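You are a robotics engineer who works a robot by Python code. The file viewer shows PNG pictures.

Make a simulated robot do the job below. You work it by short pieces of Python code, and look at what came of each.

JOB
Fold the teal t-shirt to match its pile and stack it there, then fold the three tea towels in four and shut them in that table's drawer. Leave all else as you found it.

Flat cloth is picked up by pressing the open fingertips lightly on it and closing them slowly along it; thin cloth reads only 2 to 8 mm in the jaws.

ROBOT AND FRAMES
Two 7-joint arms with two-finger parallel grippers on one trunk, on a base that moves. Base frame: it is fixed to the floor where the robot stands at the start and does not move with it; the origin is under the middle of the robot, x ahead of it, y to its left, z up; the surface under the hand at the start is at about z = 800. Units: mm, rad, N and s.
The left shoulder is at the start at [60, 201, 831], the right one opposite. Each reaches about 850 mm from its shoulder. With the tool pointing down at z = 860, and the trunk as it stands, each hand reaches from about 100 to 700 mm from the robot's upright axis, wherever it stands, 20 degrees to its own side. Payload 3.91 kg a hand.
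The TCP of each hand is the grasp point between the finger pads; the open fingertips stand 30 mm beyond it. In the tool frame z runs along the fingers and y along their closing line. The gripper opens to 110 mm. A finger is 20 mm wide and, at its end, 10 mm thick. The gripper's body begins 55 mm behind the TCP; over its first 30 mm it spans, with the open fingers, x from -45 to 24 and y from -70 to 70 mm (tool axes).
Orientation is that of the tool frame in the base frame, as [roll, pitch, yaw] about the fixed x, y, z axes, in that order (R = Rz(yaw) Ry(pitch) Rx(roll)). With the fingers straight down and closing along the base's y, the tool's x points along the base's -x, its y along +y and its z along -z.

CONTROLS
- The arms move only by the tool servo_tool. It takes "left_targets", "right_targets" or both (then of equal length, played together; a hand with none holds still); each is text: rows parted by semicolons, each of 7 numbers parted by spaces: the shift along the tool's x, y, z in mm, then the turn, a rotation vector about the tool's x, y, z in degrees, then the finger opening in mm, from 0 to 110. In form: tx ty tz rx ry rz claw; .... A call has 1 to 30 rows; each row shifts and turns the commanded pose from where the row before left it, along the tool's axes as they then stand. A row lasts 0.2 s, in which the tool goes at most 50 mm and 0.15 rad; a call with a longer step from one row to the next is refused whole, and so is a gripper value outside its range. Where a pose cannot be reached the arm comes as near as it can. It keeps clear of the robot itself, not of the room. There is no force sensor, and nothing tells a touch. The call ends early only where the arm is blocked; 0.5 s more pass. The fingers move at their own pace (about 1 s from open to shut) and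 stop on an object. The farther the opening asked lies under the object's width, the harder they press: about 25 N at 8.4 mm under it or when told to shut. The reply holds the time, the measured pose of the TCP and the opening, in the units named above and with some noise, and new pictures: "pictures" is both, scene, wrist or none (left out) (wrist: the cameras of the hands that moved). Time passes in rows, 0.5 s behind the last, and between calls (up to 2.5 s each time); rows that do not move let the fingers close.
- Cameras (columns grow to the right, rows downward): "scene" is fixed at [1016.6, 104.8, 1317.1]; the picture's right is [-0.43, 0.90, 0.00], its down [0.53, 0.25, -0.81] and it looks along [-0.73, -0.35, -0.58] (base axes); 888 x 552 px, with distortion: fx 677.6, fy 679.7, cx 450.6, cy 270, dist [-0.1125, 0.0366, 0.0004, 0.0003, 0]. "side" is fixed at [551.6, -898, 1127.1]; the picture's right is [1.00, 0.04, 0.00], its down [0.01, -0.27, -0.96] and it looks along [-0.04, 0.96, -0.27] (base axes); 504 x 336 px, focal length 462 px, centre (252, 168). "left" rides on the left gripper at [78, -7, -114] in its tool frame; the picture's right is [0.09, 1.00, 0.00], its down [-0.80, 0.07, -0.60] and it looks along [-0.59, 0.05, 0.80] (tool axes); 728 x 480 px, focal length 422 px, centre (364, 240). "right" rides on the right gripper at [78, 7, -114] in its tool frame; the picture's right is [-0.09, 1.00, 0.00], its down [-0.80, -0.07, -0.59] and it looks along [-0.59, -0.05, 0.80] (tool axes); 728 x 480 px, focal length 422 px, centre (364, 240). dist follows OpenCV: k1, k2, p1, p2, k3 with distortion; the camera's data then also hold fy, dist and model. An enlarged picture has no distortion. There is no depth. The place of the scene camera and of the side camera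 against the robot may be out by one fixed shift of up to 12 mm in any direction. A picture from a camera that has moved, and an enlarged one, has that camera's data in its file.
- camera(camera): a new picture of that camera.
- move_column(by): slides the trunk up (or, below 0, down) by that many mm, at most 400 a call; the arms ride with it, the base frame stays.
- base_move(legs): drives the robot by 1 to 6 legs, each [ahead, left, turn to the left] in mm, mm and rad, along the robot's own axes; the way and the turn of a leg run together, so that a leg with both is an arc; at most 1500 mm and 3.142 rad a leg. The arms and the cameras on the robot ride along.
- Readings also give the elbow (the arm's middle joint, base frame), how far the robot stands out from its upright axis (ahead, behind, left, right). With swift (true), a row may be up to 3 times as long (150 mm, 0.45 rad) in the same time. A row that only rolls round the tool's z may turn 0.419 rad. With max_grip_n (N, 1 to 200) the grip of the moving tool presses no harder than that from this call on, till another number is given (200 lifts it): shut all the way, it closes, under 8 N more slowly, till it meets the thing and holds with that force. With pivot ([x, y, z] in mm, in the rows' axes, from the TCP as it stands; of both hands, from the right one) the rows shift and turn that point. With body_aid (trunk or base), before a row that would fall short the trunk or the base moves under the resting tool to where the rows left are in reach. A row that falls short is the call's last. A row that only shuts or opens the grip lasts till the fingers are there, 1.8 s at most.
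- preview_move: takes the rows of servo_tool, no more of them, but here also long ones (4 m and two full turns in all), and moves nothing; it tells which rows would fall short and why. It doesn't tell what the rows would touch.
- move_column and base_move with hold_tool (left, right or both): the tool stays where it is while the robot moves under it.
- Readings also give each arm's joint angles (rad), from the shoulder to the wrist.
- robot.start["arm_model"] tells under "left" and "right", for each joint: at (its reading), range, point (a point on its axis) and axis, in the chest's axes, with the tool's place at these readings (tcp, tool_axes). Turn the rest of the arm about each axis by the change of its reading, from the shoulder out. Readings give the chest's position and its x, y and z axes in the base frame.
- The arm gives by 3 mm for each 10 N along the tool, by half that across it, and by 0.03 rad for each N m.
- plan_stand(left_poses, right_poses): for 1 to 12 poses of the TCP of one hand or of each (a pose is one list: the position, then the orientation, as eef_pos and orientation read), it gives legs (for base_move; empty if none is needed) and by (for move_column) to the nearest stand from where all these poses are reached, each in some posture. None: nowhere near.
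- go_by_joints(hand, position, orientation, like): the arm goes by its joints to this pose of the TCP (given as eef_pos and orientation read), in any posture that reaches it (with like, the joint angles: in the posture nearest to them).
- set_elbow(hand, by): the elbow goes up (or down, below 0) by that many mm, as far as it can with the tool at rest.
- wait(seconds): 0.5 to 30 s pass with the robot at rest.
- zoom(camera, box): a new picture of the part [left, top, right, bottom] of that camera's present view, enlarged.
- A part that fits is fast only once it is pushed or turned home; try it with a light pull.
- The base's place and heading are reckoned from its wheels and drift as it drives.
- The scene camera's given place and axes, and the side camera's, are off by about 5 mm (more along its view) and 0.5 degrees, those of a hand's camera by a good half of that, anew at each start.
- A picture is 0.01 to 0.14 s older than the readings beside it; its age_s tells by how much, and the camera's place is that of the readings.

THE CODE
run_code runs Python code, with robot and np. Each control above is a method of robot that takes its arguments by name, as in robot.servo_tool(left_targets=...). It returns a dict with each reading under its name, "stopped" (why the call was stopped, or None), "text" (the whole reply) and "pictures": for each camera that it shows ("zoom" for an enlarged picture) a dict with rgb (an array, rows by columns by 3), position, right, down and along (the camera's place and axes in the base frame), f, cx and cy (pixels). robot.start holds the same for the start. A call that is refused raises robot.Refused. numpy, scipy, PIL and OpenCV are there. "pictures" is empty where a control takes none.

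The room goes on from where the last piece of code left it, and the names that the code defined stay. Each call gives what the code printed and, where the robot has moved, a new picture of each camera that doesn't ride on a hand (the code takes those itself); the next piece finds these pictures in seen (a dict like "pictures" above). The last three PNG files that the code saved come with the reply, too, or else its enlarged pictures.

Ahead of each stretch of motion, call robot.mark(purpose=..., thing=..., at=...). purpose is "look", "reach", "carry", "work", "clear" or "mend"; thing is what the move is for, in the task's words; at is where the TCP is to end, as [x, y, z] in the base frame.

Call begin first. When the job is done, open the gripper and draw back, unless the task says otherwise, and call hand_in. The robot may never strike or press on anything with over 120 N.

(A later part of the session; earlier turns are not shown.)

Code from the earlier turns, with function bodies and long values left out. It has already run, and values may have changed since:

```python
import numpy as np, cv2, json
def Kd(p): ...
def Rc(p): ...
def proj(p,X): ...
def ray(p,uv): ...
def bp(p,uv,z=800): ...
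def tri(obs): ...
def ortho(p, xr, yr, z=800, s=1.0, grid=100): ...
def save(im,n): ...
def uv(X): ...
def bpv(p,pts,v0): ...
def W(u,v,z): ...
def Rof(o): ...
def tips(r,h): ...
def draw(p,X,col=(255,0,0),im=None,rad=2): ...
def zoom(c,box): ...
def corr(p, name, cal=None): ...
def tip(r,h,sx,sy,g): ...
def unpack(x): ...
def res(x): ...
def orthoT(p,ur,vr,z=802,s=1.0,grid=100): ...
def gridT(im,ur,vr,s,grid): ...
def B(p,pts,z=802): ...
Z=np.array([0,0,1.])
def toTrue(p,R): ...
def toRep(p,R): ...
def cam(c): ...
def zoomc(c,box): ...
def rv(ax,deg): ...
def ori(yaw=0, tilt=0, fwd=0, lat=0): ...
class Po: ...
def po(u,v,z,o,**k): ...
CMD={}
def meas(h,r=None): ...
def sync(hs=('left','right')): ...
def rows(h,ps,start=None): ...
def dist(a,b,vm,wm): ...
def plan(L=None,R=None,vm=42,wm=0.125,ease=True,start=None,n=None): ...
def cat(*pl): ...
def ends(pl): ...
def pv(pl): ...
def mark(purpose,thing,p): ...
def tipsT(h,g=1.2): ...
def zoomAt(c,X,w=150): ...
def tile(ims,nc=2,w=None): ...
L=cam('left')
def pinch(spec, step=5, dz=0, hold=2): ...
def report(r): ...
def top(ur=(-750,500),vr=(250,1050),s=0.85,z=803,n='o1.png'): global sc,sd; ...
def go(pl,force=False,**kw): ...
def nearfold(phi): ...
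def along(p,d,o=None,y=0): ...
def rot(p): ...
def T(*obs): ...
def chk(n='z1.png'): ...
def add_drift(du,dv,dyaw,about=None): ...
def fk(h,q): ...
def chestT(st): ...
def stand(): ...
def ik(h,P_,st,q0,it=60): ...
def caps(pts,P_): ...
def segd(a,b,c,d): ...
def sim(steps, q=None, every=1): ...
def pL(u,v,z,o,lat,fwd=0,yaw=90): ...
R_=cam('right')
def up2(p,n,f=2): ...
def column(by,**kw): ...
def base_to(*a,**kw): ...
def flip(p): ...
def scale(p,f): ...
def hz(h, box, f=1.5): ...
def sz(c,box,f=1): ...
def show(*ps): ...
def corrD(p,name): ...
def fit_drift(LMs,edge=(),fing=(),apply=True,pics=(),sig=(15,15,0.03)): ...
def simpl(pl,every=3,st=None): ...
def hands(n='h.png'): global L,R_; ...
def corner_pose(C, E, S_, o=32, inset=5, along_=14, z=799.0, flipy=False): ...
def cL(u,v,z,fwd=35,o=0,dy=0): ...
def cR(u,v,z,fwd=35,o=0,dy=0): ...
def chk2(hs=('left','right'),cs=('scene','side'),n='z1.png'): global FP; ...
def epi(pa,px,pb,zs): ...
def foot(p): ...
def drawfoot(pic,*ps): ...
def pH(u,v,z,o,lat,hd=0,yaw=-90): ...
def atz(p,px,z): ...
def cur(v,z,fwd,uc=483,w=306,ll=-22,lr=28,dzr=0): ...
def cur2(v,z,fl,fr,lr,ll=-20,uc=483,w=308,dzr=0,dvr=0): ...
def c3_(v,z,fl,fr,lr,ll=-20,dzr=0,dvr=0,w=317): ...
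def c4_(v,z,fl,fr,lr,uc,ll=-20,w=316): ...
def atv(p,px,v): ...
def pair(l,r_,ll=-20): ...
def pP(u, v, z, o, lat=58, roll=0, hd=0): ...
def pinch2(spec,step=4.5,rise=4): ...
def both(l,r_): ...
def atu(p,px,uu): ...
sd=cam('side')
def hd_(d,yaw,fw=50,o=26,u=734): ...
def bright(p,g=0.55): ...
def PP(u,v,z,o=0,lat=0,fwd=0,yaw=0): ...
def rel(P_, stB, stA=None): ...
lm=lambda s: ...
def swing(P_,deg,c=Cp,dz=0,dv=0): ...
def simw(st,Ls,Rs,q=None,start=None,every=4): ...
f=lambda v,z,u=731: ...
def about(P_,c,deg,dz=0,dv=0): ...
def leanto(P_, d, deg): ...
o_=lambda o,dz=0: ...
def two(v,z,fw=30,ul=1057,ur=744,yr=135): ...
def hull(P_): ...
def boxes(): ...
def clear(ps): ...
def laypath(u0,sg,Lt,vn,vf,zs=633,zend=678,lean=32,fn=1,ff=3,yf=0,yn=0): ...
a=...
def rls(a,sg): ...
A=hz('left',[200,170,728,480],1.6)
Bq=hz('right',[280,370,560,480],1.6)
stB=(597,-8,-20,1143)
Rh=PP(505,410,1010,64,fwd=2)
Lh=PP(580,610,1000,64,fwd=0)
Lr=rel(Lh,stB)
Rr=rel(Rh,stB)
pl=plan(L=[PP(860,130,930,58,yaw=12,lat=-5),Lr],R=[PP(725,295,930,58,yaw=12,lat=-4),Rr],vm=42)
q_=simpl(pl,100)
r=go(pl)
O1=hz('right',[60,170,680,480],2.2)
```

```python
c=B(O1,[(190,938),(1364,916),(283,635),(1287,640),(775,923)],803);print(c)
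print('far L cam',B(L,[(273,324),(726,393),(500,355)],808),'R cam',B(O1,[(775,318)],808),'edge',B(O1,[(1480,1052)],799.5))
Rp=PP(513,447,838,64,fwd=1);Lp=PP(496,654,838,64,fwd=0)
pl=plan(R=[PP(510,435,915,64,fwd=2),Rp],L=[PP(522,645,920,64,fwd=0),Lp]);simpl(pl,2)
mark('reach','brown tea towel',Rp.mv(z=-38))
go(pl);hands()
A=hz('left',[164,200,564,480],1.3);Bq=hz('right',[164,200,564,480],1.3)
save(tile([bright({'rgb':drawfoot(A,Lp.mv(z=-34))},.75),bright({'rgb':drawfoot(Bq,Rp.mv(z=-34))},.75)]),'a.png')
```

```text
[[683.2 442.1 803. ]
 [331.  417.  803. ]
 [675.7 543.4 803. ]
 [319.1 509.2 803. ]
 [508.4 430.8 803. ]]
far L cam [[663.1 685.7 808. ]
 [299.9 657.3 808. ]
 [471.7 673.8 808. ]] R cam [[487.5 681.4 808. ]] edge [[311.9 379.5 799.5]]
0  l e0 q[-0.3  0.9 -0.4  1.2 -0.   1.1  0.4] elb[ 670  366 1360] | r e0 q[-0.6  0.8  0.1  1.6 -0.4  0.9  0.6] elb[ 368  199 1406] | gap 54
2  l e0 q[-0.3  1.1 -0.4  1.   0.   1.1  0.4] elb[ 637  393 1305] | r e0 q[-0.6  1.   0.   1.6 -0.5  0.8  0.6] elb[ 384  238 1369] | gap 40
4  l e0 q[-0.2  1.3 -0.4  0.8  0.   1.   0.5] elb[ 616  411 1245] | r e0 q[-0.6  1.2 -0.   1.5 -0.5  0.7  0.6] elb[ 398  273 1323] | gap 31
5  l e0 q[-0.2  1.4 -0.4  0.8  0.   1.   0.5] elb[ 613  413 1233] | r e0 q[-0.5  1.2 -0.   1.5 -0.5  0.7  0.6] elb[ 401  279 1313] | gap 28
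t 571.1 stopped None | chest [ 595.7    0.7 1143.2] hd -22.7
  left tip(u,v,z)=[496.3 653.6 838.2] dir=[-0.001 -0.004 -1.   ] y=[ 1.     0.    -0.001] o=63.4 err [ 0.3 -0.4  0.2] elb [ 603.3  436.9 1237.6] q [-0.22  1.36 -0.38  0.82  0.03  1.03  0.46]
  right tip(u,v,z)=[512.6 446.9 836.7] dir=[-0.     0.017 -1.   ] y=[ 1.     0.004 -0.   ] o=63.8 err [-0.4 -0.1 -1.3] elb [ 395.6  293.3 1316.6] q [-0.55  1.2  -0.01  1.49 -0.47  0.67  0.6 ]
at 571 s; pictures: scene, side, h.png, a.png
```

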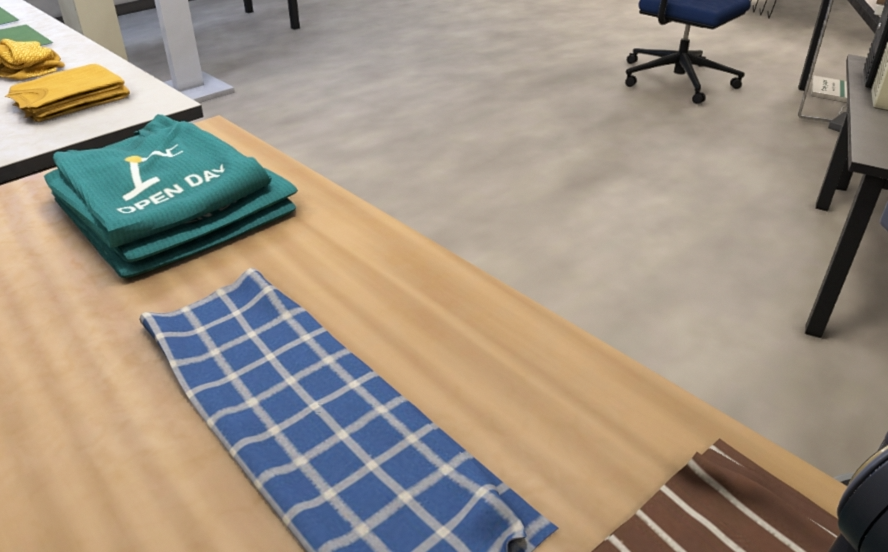

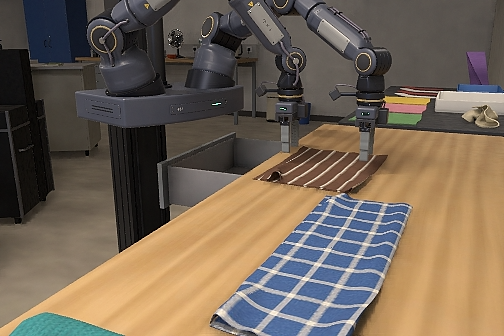

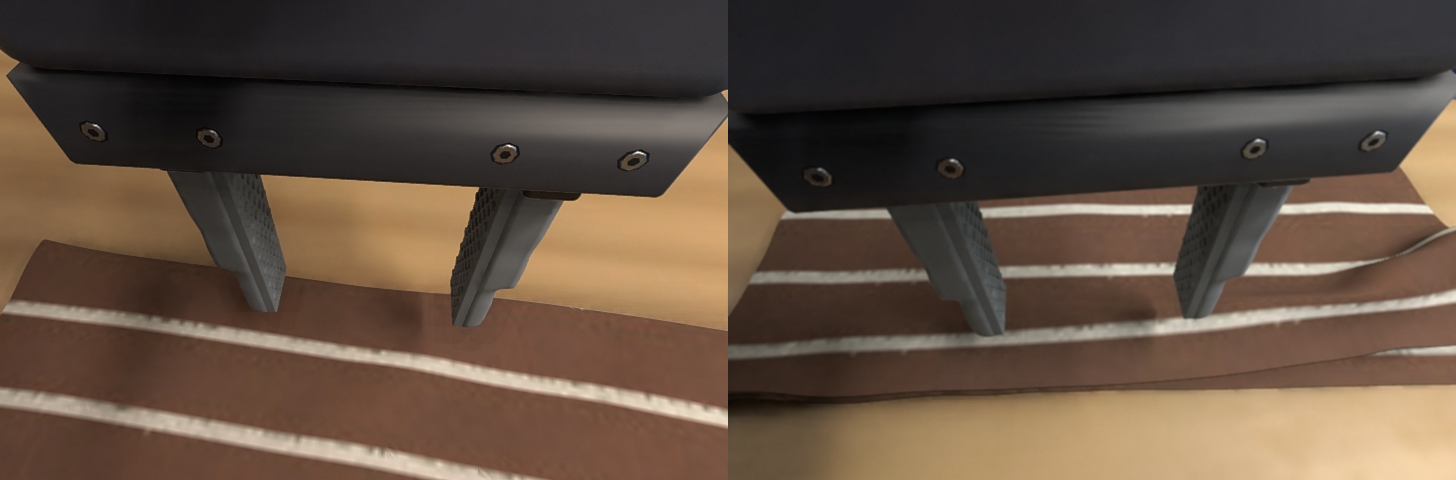

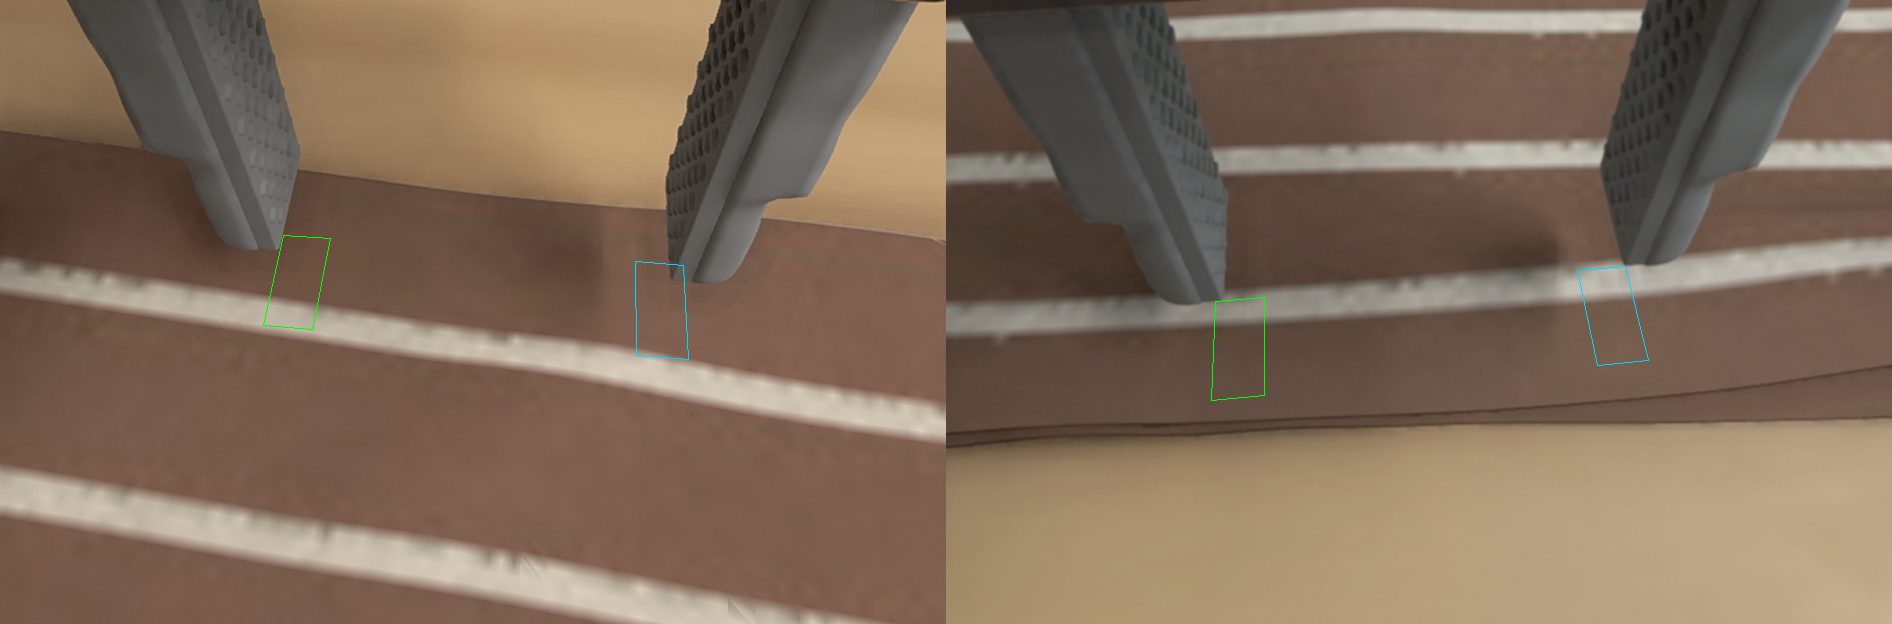

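```python
def pinch3(spec,**k):
    pl=pinch2(spec,**k)
    return {h:[p.mv(z=0.04*(i+1)-0.04*len(ps)) if i<len(ps)-4 else p for i,p in enumerate(ps)] for h,ps in pl.items()}
Rp=PP(512,451,800.5,64,fwd=1,yaw=-4);Lp=PP(492,652,800.5,64,fwd=0,yaw=-4)
pl={'left':[Lp.mv(z=26,u=1),Lp.mv(z=13),Lp.mv(z=5),Lp],'right':[Rp.mv(z=26,v=-1),Rp.mv(z=13),Rp.mv(z=5),Rp]}
go(pl)
e=[uv(meas(h).tip-CMD[h].tip)[0][2] for h in('left','right')];print(e)
```

```text
t 572.2 stopped None | chest [ 595.7    0.2 1143.4] hd -22.7
  left tip(u,v,z)=[491.9 651.2 802.7] dir=[ 0.001  0.001 -1.   ] y=[0.998 0.066 0.001] o=63.4 err [-0.1 -0.8  2.2] elb [ 596.2  441.5 1208.3] q [-0.19  1.44 -0.36  0.76  0.02  1.    0.4 ]
  right tip(u,v,z)=[512.6 452.  801.8] dir=[ 0.001  0.016 -1.   ] y=[0.998 0.064 0.002] o=63.9 err [0.6 1.  1.3] elb [ 405.3  305.  1289.3] q [-0.55  1.29 -0.04  1.44 -0.46  0.62  0.65]
[np.float64(2.2), np.float64(1.3)]
at 572 s; pictures: scene, side
```

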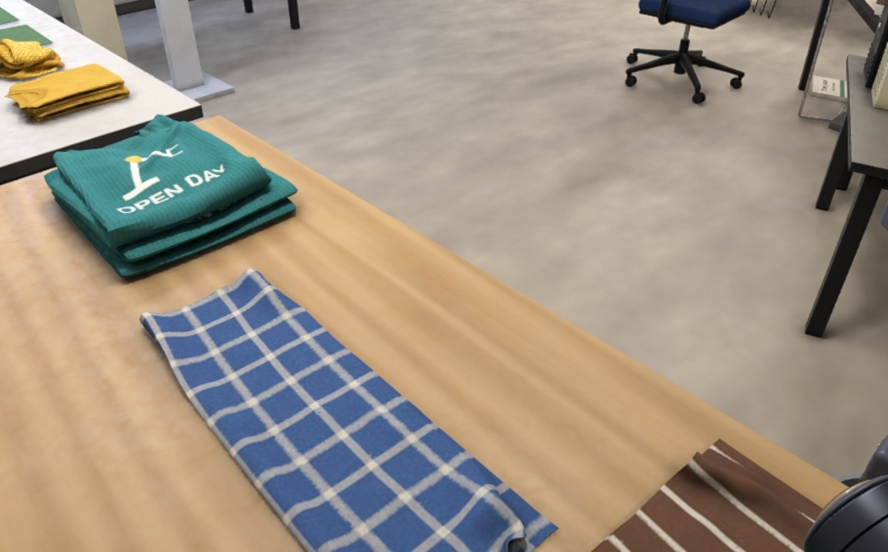

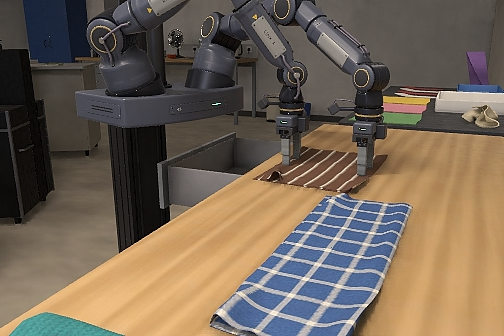

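```python
mark('work','brown tea towel',CMD['right'].mv(z=4))
go(pinch3({'left':0,'right':0},step=3.6))
hands()
A=hz('left',[244,220,484,440],1.3);Bq=hz('right',[244,220,484,440],1.3)
save(tile([bright(A,.6),bright(Bq,.6)]),'a.png')
O4=sz('side',[245,125,400,205],2.2);save(bright(O4,0.7),'b.png')
```

```text
t 583.9 stopped None | chest [ 595.7    0.7 1143. ] hd -22.7
  left tip(u,v,z)=[490.9 651.5 804.2] dir=[ 0.004  0.003 -1.   ] y=[0.998 0.067 0.005] o=13.4 err [-1.1 -0.5 -0.6] elb [ 594.3  438.9 1210.3] q [-0.2   1.43 -0.37  0.78  0.01  0.99  0.41]
  right tip(u,v,z)=[512.6 451.8 803.5] dir=[ 0.001  0.017 -1.   ] y=[0.998 0.067 0.003] o=13.4 err [ 0.6  0.8 -1.3] elb [ 402.9  307.3 1289.6] q [-0.55  1.29 -0.04  1.44 -0.46  0.62  0.65]
at 584 s; pictures: scene, side, h.png, a.png, b.png
```

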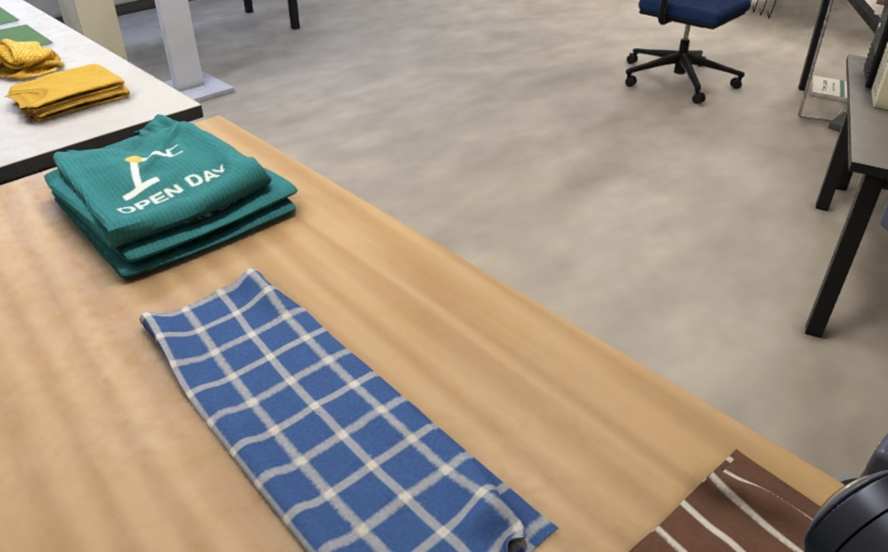

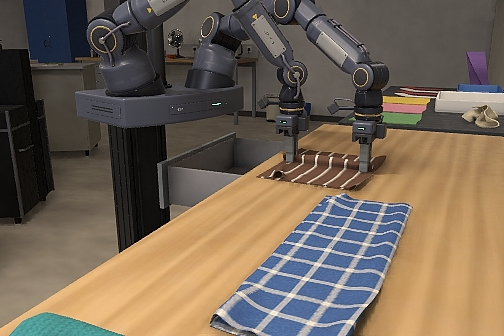

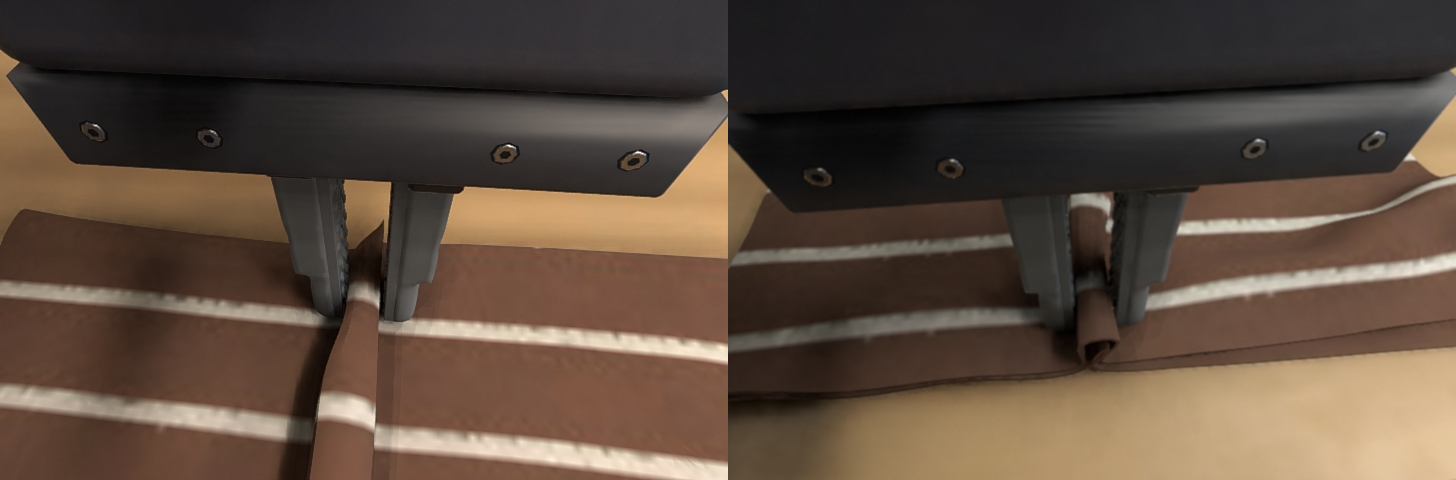

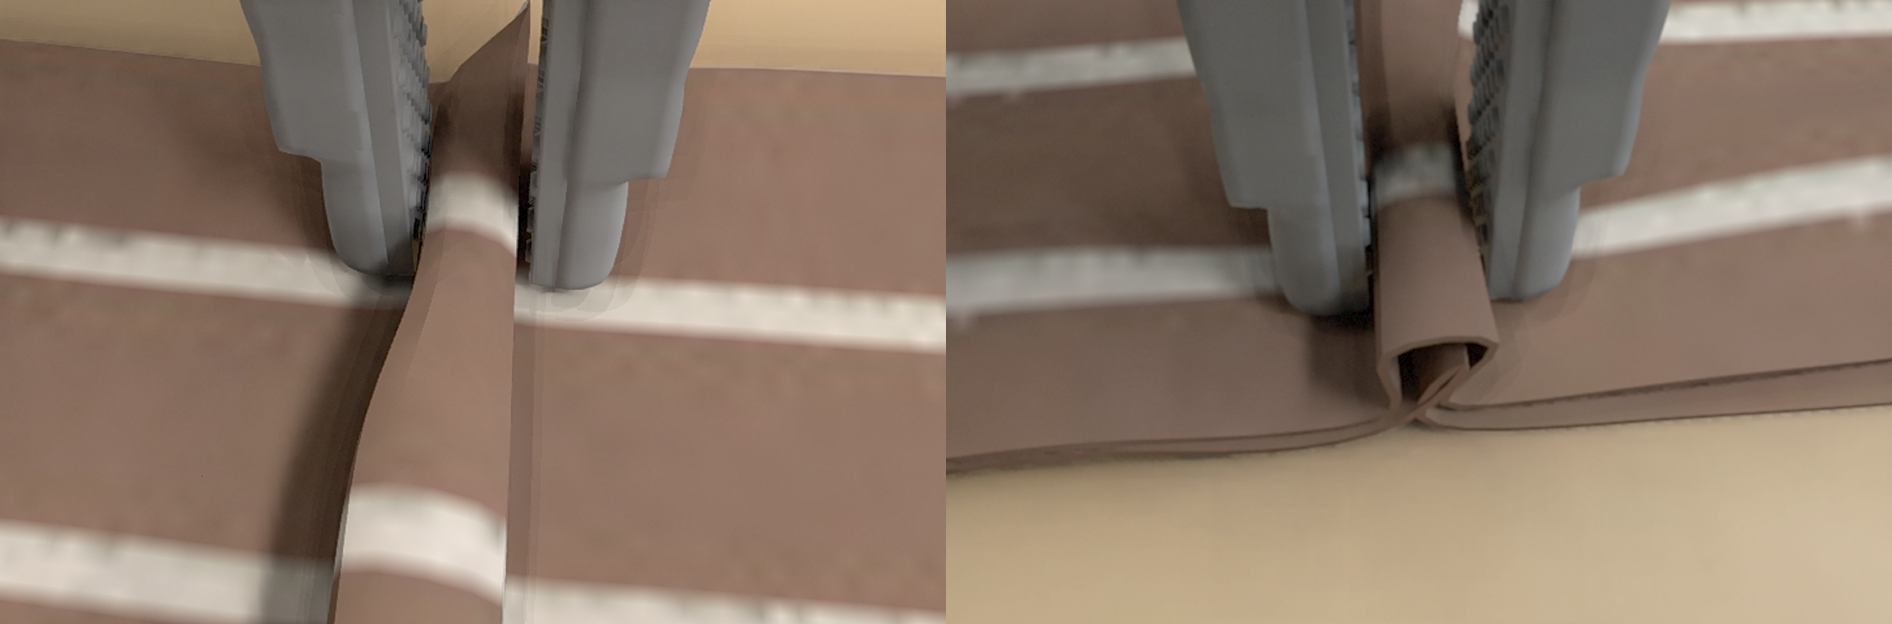

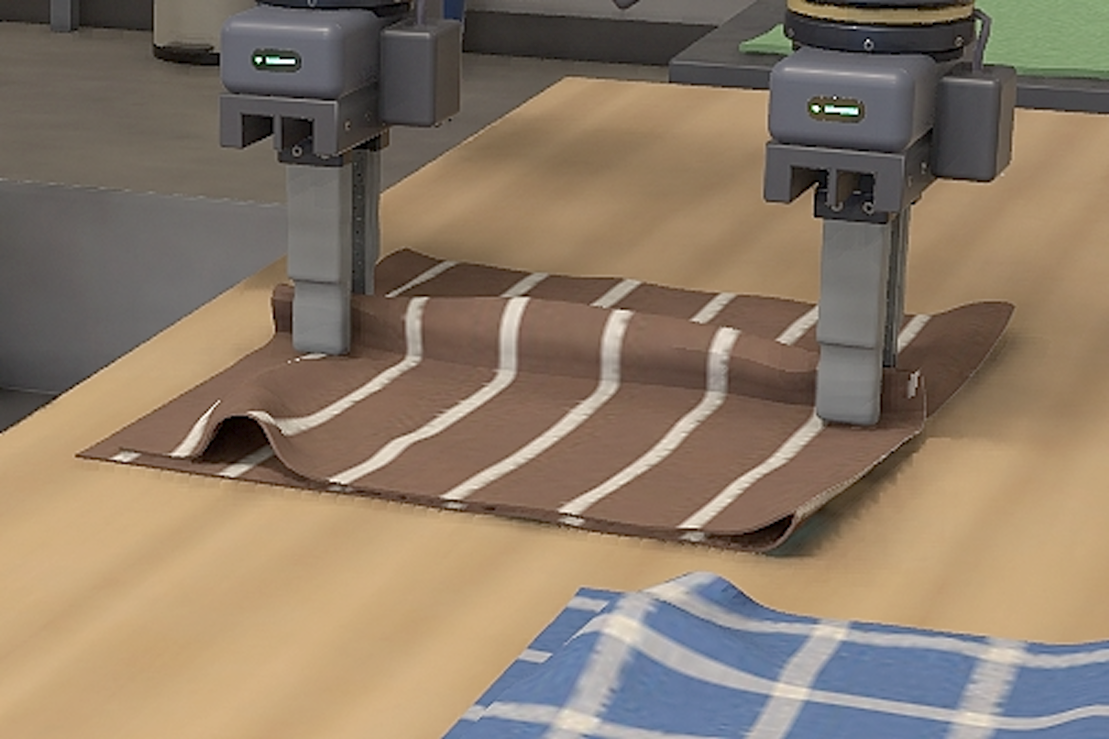

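```python
def widen(a,o0,o1,f,dz): return Po(a.tip+a.R[:,1]*(-f)*(o1-o0)/2+Z*dz,a.R,o1)
l,r_=CMD['left'],CMD['right'];c0=B(L,[(25,210)],808)
pl={h:[widen(a,13.4,15,-1,1.5),widen(a,13.4,22,-1,2),widen(a,13.4,28,-1,2),widen(a,13.4,28.01,-1,1),widen(a,13.4,28.02,-1,-2),widen(a,13.4,28.02,-1,-4.6)] for h,a in(('left',l),('right',r_))}
mark('mend','brown tea towel',pl['right'][-1])
go(pl);hands()
A=hz('left',[244,220,484,440],1.3);Bq=hz('right',[244,220,484,440],1.3)
save(tile([bright(A,.6),bright(Bq,.6)]),'a.png')
O4=sz('side',[245,125,400,205],2.2);save(bright(O4,0.7),'b.png');print(c0)
```

```text
t 585.4 stopped None | chest [ 595.8    0.1 1143.4] hd -22.7
  left tip(u,v,z)=[500.2 652.3 801.7] dir=[ 0.002  0.003 -1.   ] y=[0.998 0.067 0.003] o=27.8 err [ 0.9 -0.2  1.5] elb [ 602.7  442.6 1211.1] q [-0.18  1.42 -0.37  0.78  0.01  0.98  0.4 ]
  right tip(u,v,z)=[520.  452.7 802.3] dir=[ 0.     0.016 -1.   ] y=[0.998 0.069 0.002] o=28.5 err [0.8 1.2 2.1] elb [ 410.5  304.5 1287.1] q [-0.56  1.3  -0.04  1.43 -0.45  0.63  0.66]
[[640.4 691.3 808. ]]
at 585 s; pictures: scene, side, h.png, a.png, b.png
```

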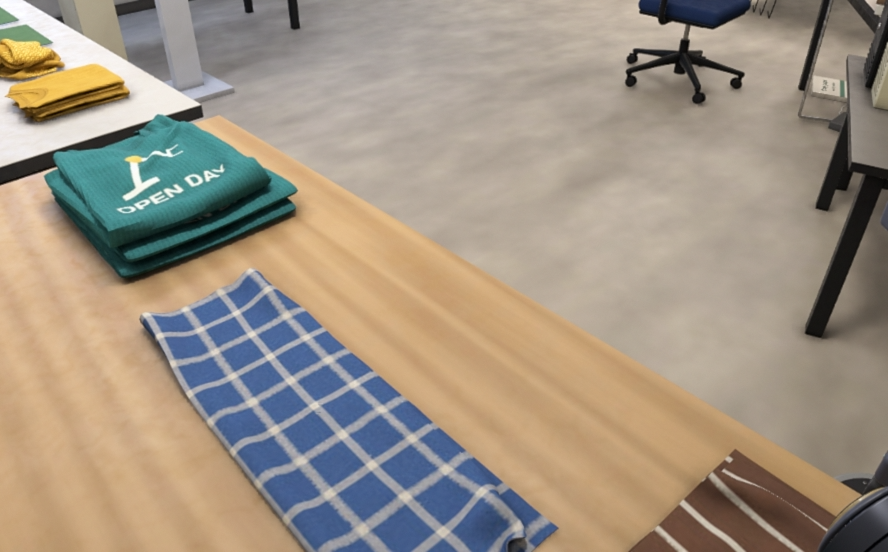

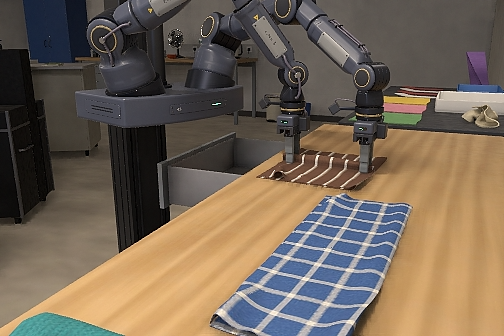

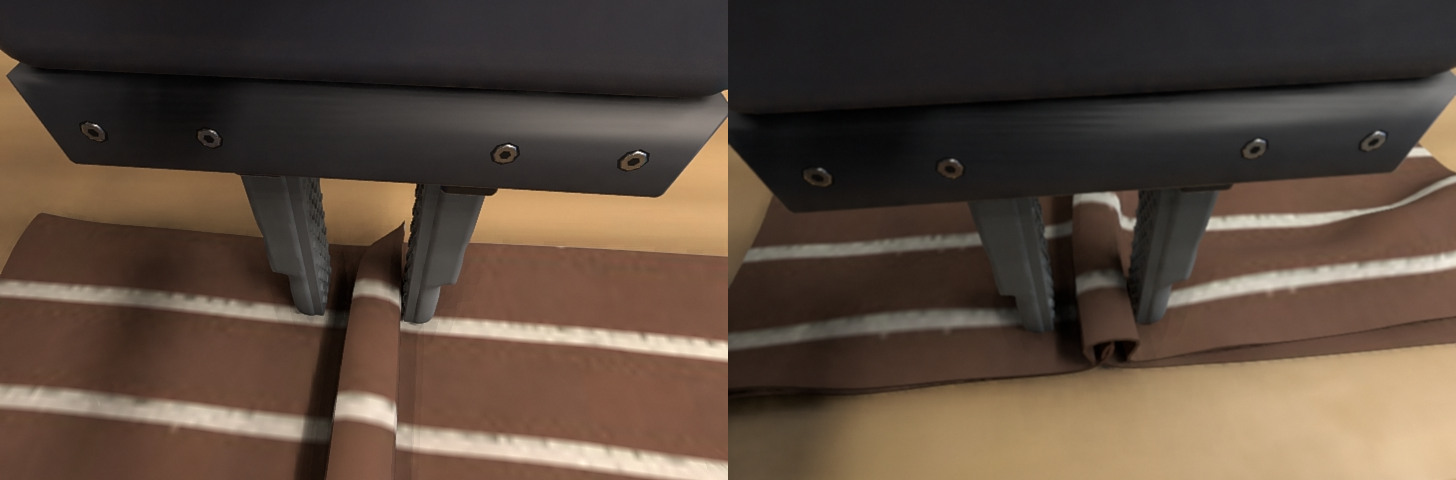

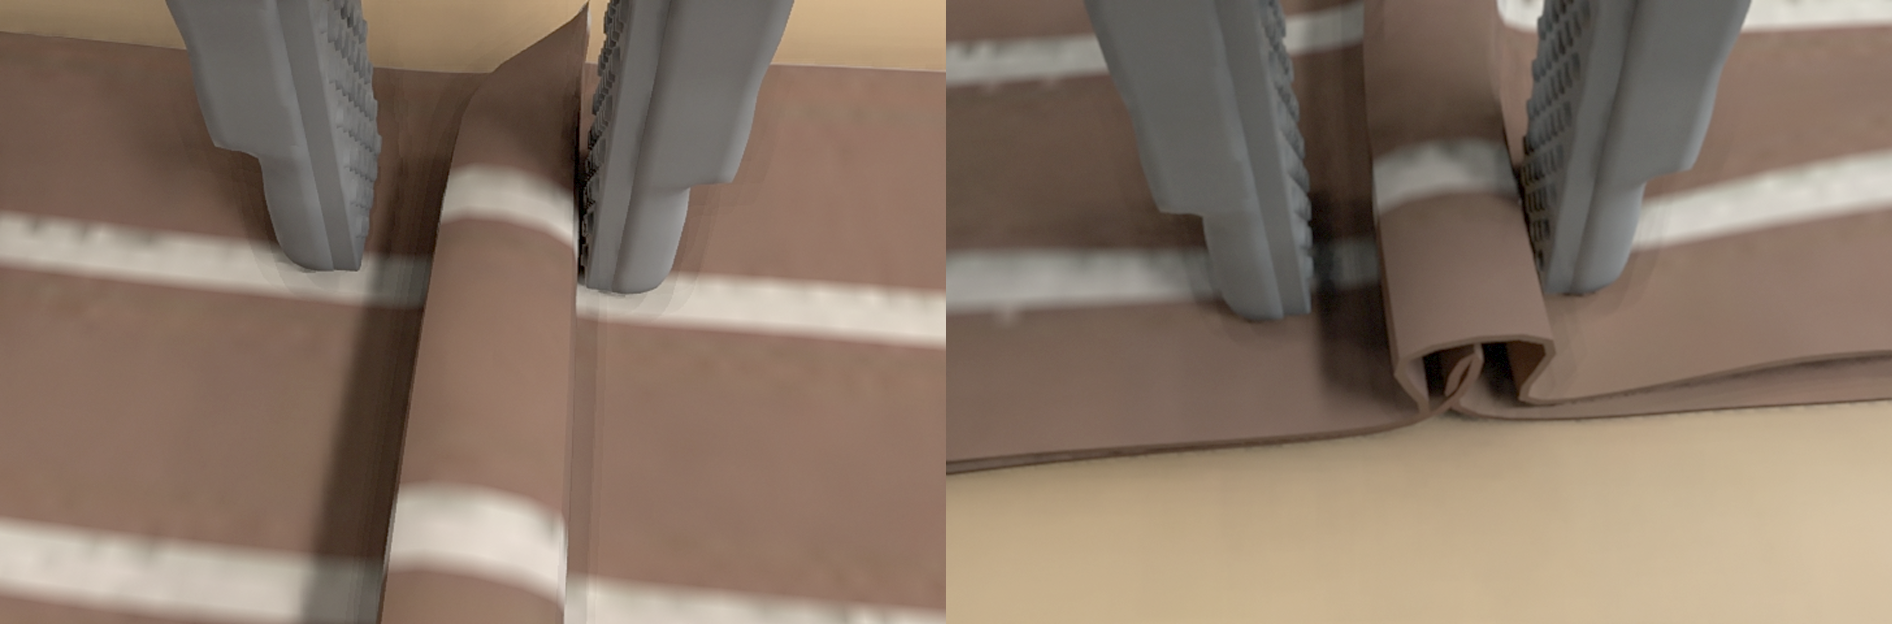

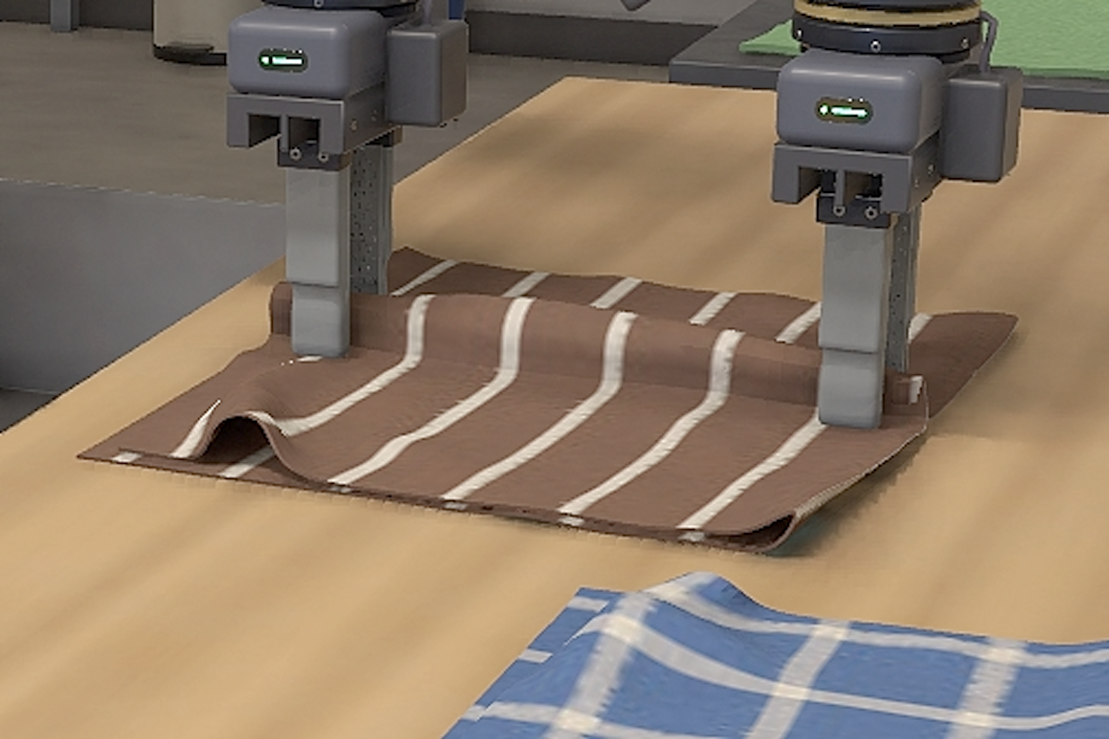

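```python
go(pinch3({'left':-1,'right':-1},step=3.4))
hands()
A=hz('left',[244,220,484,440],1.3);Bq=hz('right',[244,220,484,440],1.3)
save(tile([bright(A,.6),bright(Bq,.6)]),'a.png')
```

```text
t 588.5 stopped None | chest [ 595.7    0.7 1143.1] hd -22.7
  left tip(u,v,z)=[487.3 651.4 805.4] dir=[ 0.002  0.003 -1.   ] y=[0.998 0.067 0.003] o=3.2 err [-0.5 -0.4  0.9] elb [ 596.6  438.6 1208.4] q [-0.2   1.44 -0.36  0.76  0.01  1.    0.42]
  right tip(u,v,z)=[506.1 452.  805. ] dir=[ 0.002  0.013 -1.   ] y=[0.998 0.066 0.003] o=13.6 err [-1.7  1.3  0.5] elb [ 401.3  306.  1292.5] q [-0.54  1.28 -0.04  1.45 -0.46  0.63  0.64]
at 588 s; pictures: scene, side, h.png, a.png
```

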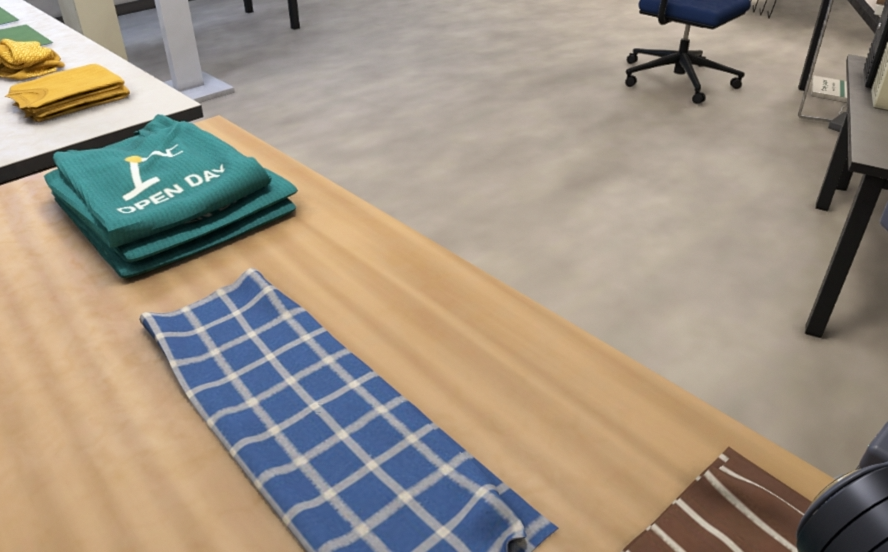

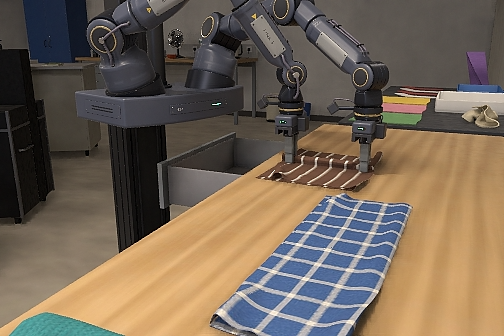

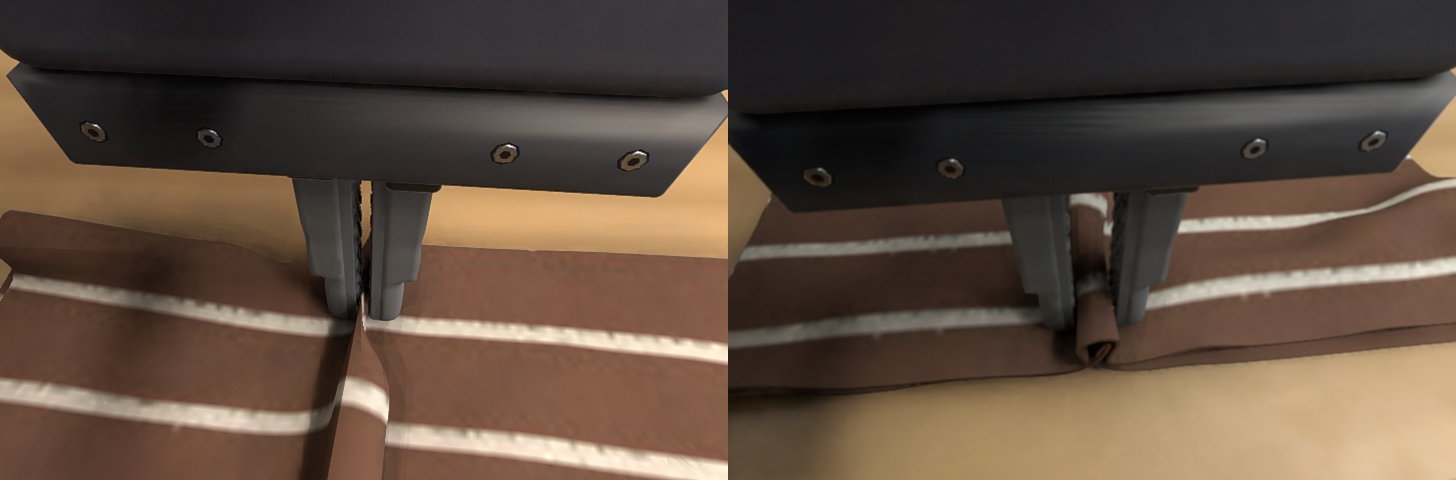

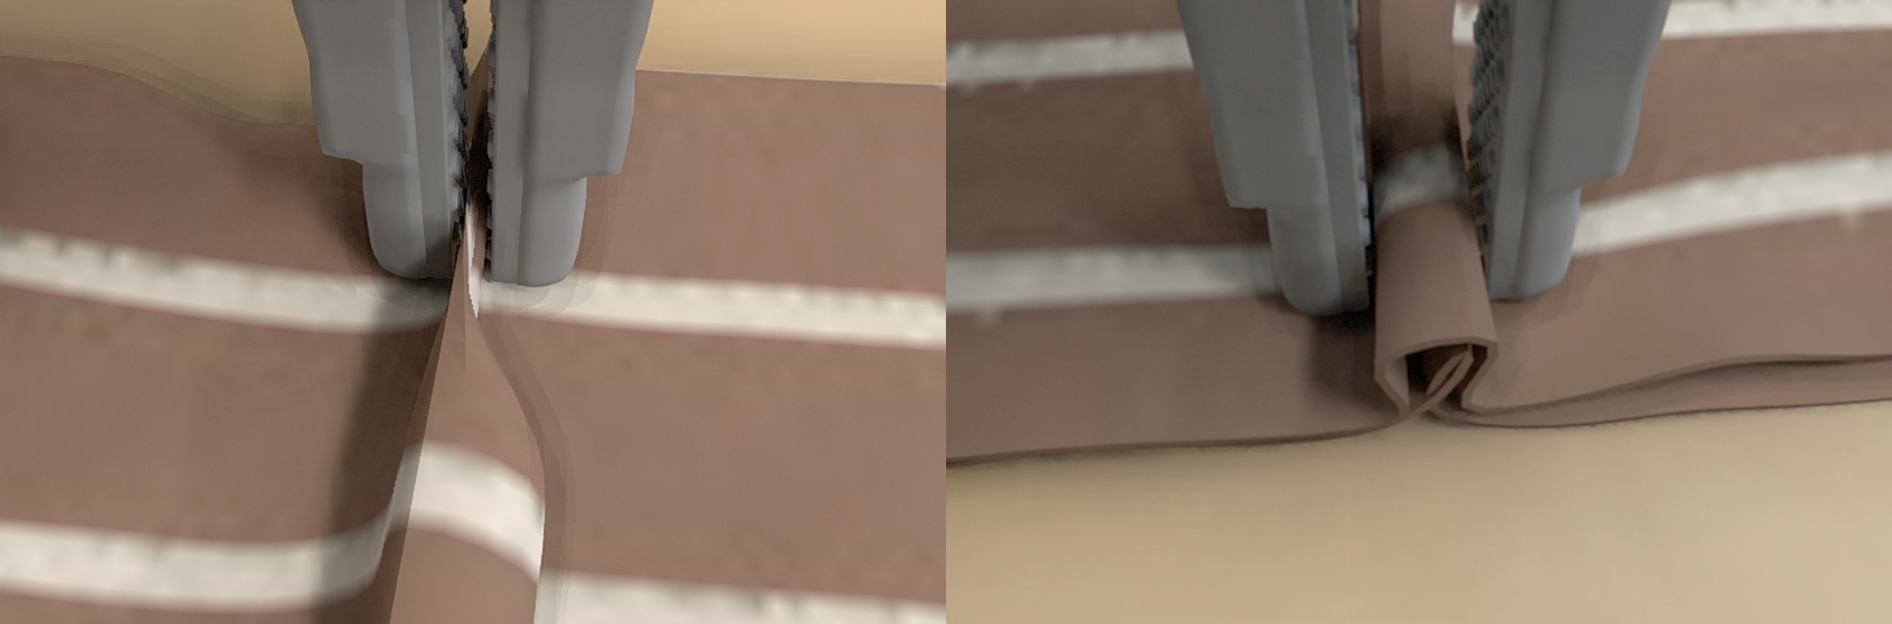

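```python
r_=CMD['right'];c=Po(W(508,451,800),r_.R,14)
ps=[Po(c.tip+Z*2,c.R,14),Po(c.tip+Z*0.3,c.R,17)]+[Po(c.tip-Z*0.05*i,c.R,o) for i,o in enumerate((22,28,34,40,46,52,53,53.01))]
mark('mend','brown tea towel',c)
go({'right':ps})
Bq=hz('right',[204,200,524,440],1.5);save(bright(Bq,.6),'a.png')
O4=sz('side',[245,125,400,205],2.2);save(bright(O4,0.7),'b.png')
```

```text
t 590.7 stopped None | chest [ 595.9    0.1 1143.2] hd -22.7
  left tip(u,v,z)=[487.5 651.3 805.2] dir=[ 0.002  0.003 -1.   ] y=[0.998 0.067 0.003] o=3.2 err [-0.3 -0.4  0.7] elb [ 594.8  440.4 1207.9] q [-0.2   1.44 -0.36  0.75  0.01  1.01  0.42]
  right tip(u,v,z)=[509.2 452.1 803.5] dir=[ 0.002  0.015 -1.   ] y=[0.998 0.066 0.003] o=51.7 err [1.2 1.1 3.9] elb [ 401.3  306.7 1289.1] q [-0.54  1.29 -0.04  1.44 -0.46  0.62  0.64]
at 591 s; pictures: scene, side, a.png, b.png
```

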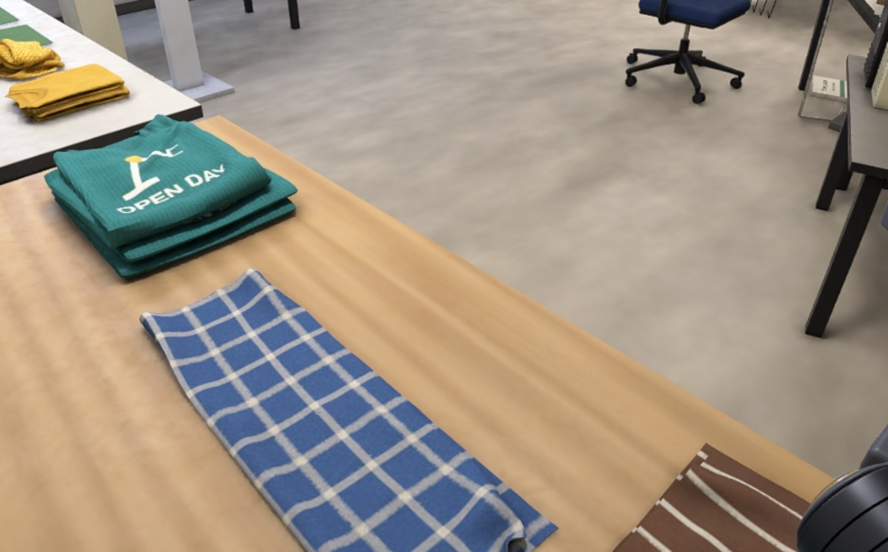

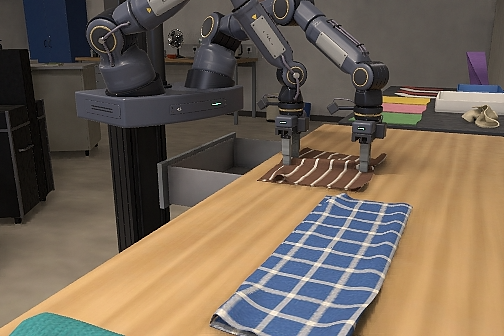

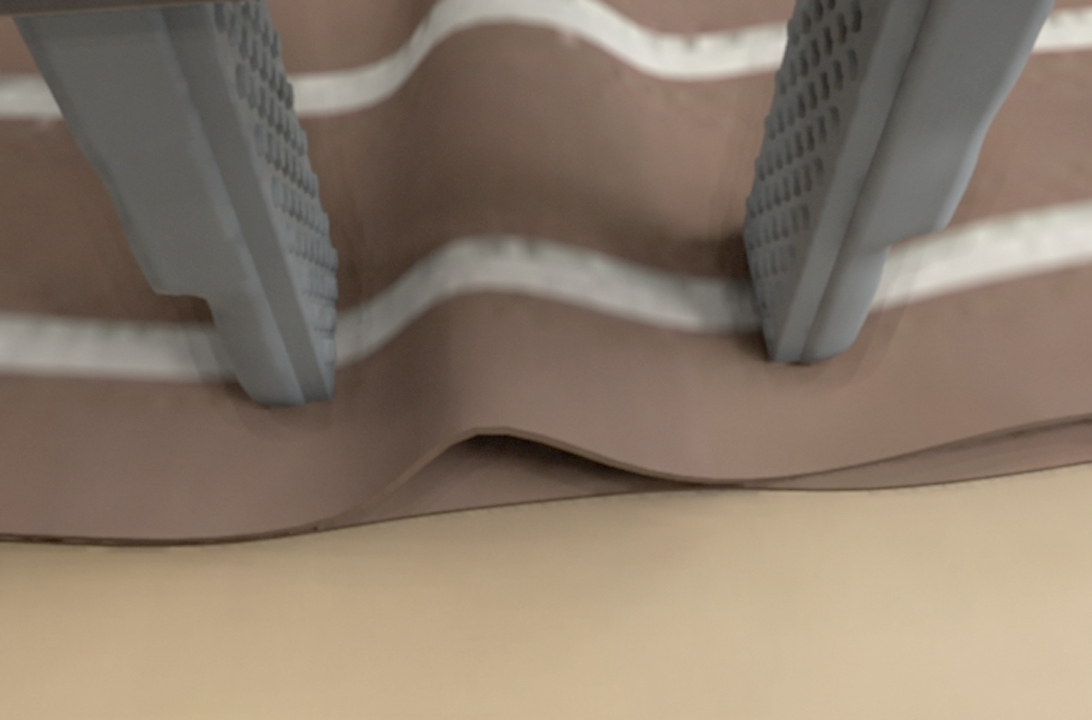

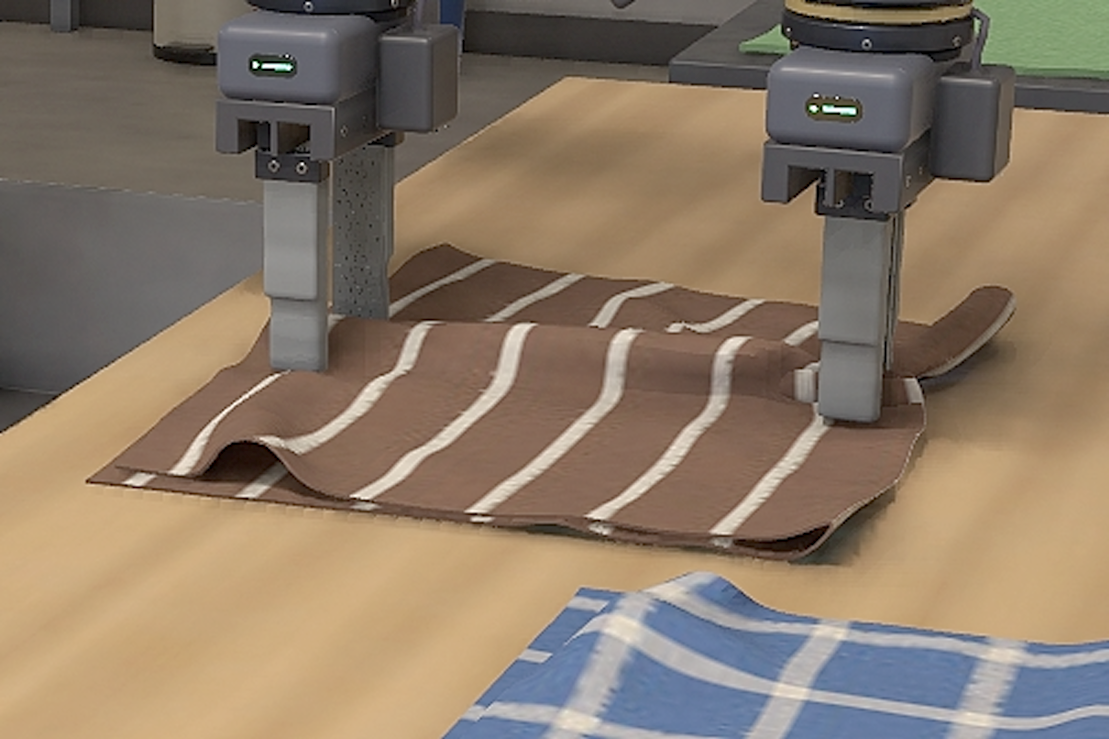

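```python
print(meas('left').__dict__, meas('right').__dict__)
print(CMD['left'].__dict__, CMD['right'].__dict__)
hands()
```

```text
{'tip': array([783.40737936, 219.27899383, 805.20023583]), 'R': array([[-0.90597497,  0.42331407,  0.00381545],
       [ 0.42332064,  0.90597929,  0.00107893],
       [-0.003     ,  0.00259264, -0.99999214]]), 'o': 3.2} {'tip': array([605.54992084, 311.49486442, 803.50347575]), 'R': array([[-0.90629994,  0.42237968,  0.01469065],
       [ 0.42236883,  0.90641529, -0.003986  ],
       [-0.01499944,  0.00259236, -0.99988414]]), 'o': 51.7}
{'tip': array([783.9236267 , 219.41880624, 804.5       ]), 'R': array([[-0.9049872 ,  0.42543879,  0.        ],
       [ 0.42543879,  0.9049872 ,  0.        ],
       [ 0.        ,  0.        , -1.        ]]), 'o': 0.0} {'tip': array([604.06642815, 310.75512929, 799.65      ]), 'R': array([[-0.90484553,  0.42542889,  0.01627367],
       [ 0.4253839 ,  0.90499104, -0.0063051 ],
       [-0.01740989,  0.00121742, -0.9998477 ]]), 'o': 53.01}
at 591 s; pictures: h.png
```

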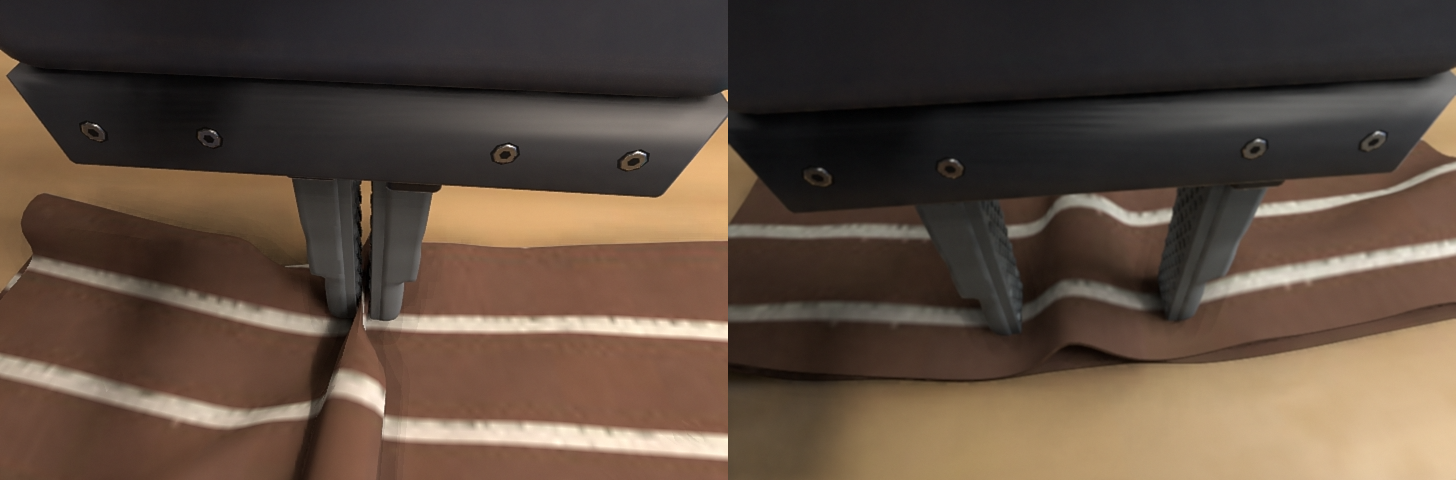

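```python
a=hz('right',[220,170,520,400],1.3); save(a,'a.png')
print(a.shape if hasattr(a,'shape') else type(a))
s=cam('scene'); sd=cam('side')
save(tile([s['rgb'],sd['rgb']]),'b.png')
print(uv(meas('right').tip), uv(meas('left').tip))
for px in [(1062-728,347),(1068-728,287),(1080-728,200),(1022-728,333),(1165-728,322)]:
    print(px,[np.round(B(R_,[px],z),1) for z in (802,808,814)])
```

```text
Traceback (most recent call last):
  File "code270", line 1, in <module>
    a=hz('right',[220,170,520,400],1.3); save(a,'a.png')
                                         ~~~~^^^^^^^^^^^
  File "code2", line 51, in save
    def save(im,n): Image.fromarray(im).save(n)
                    ~~~~~~~~~~~~~~~^^^^
AttributeError: 'dict' object has no attribute '__array_interface__'
at 591 s; pictures: 1178_zoom.png
```

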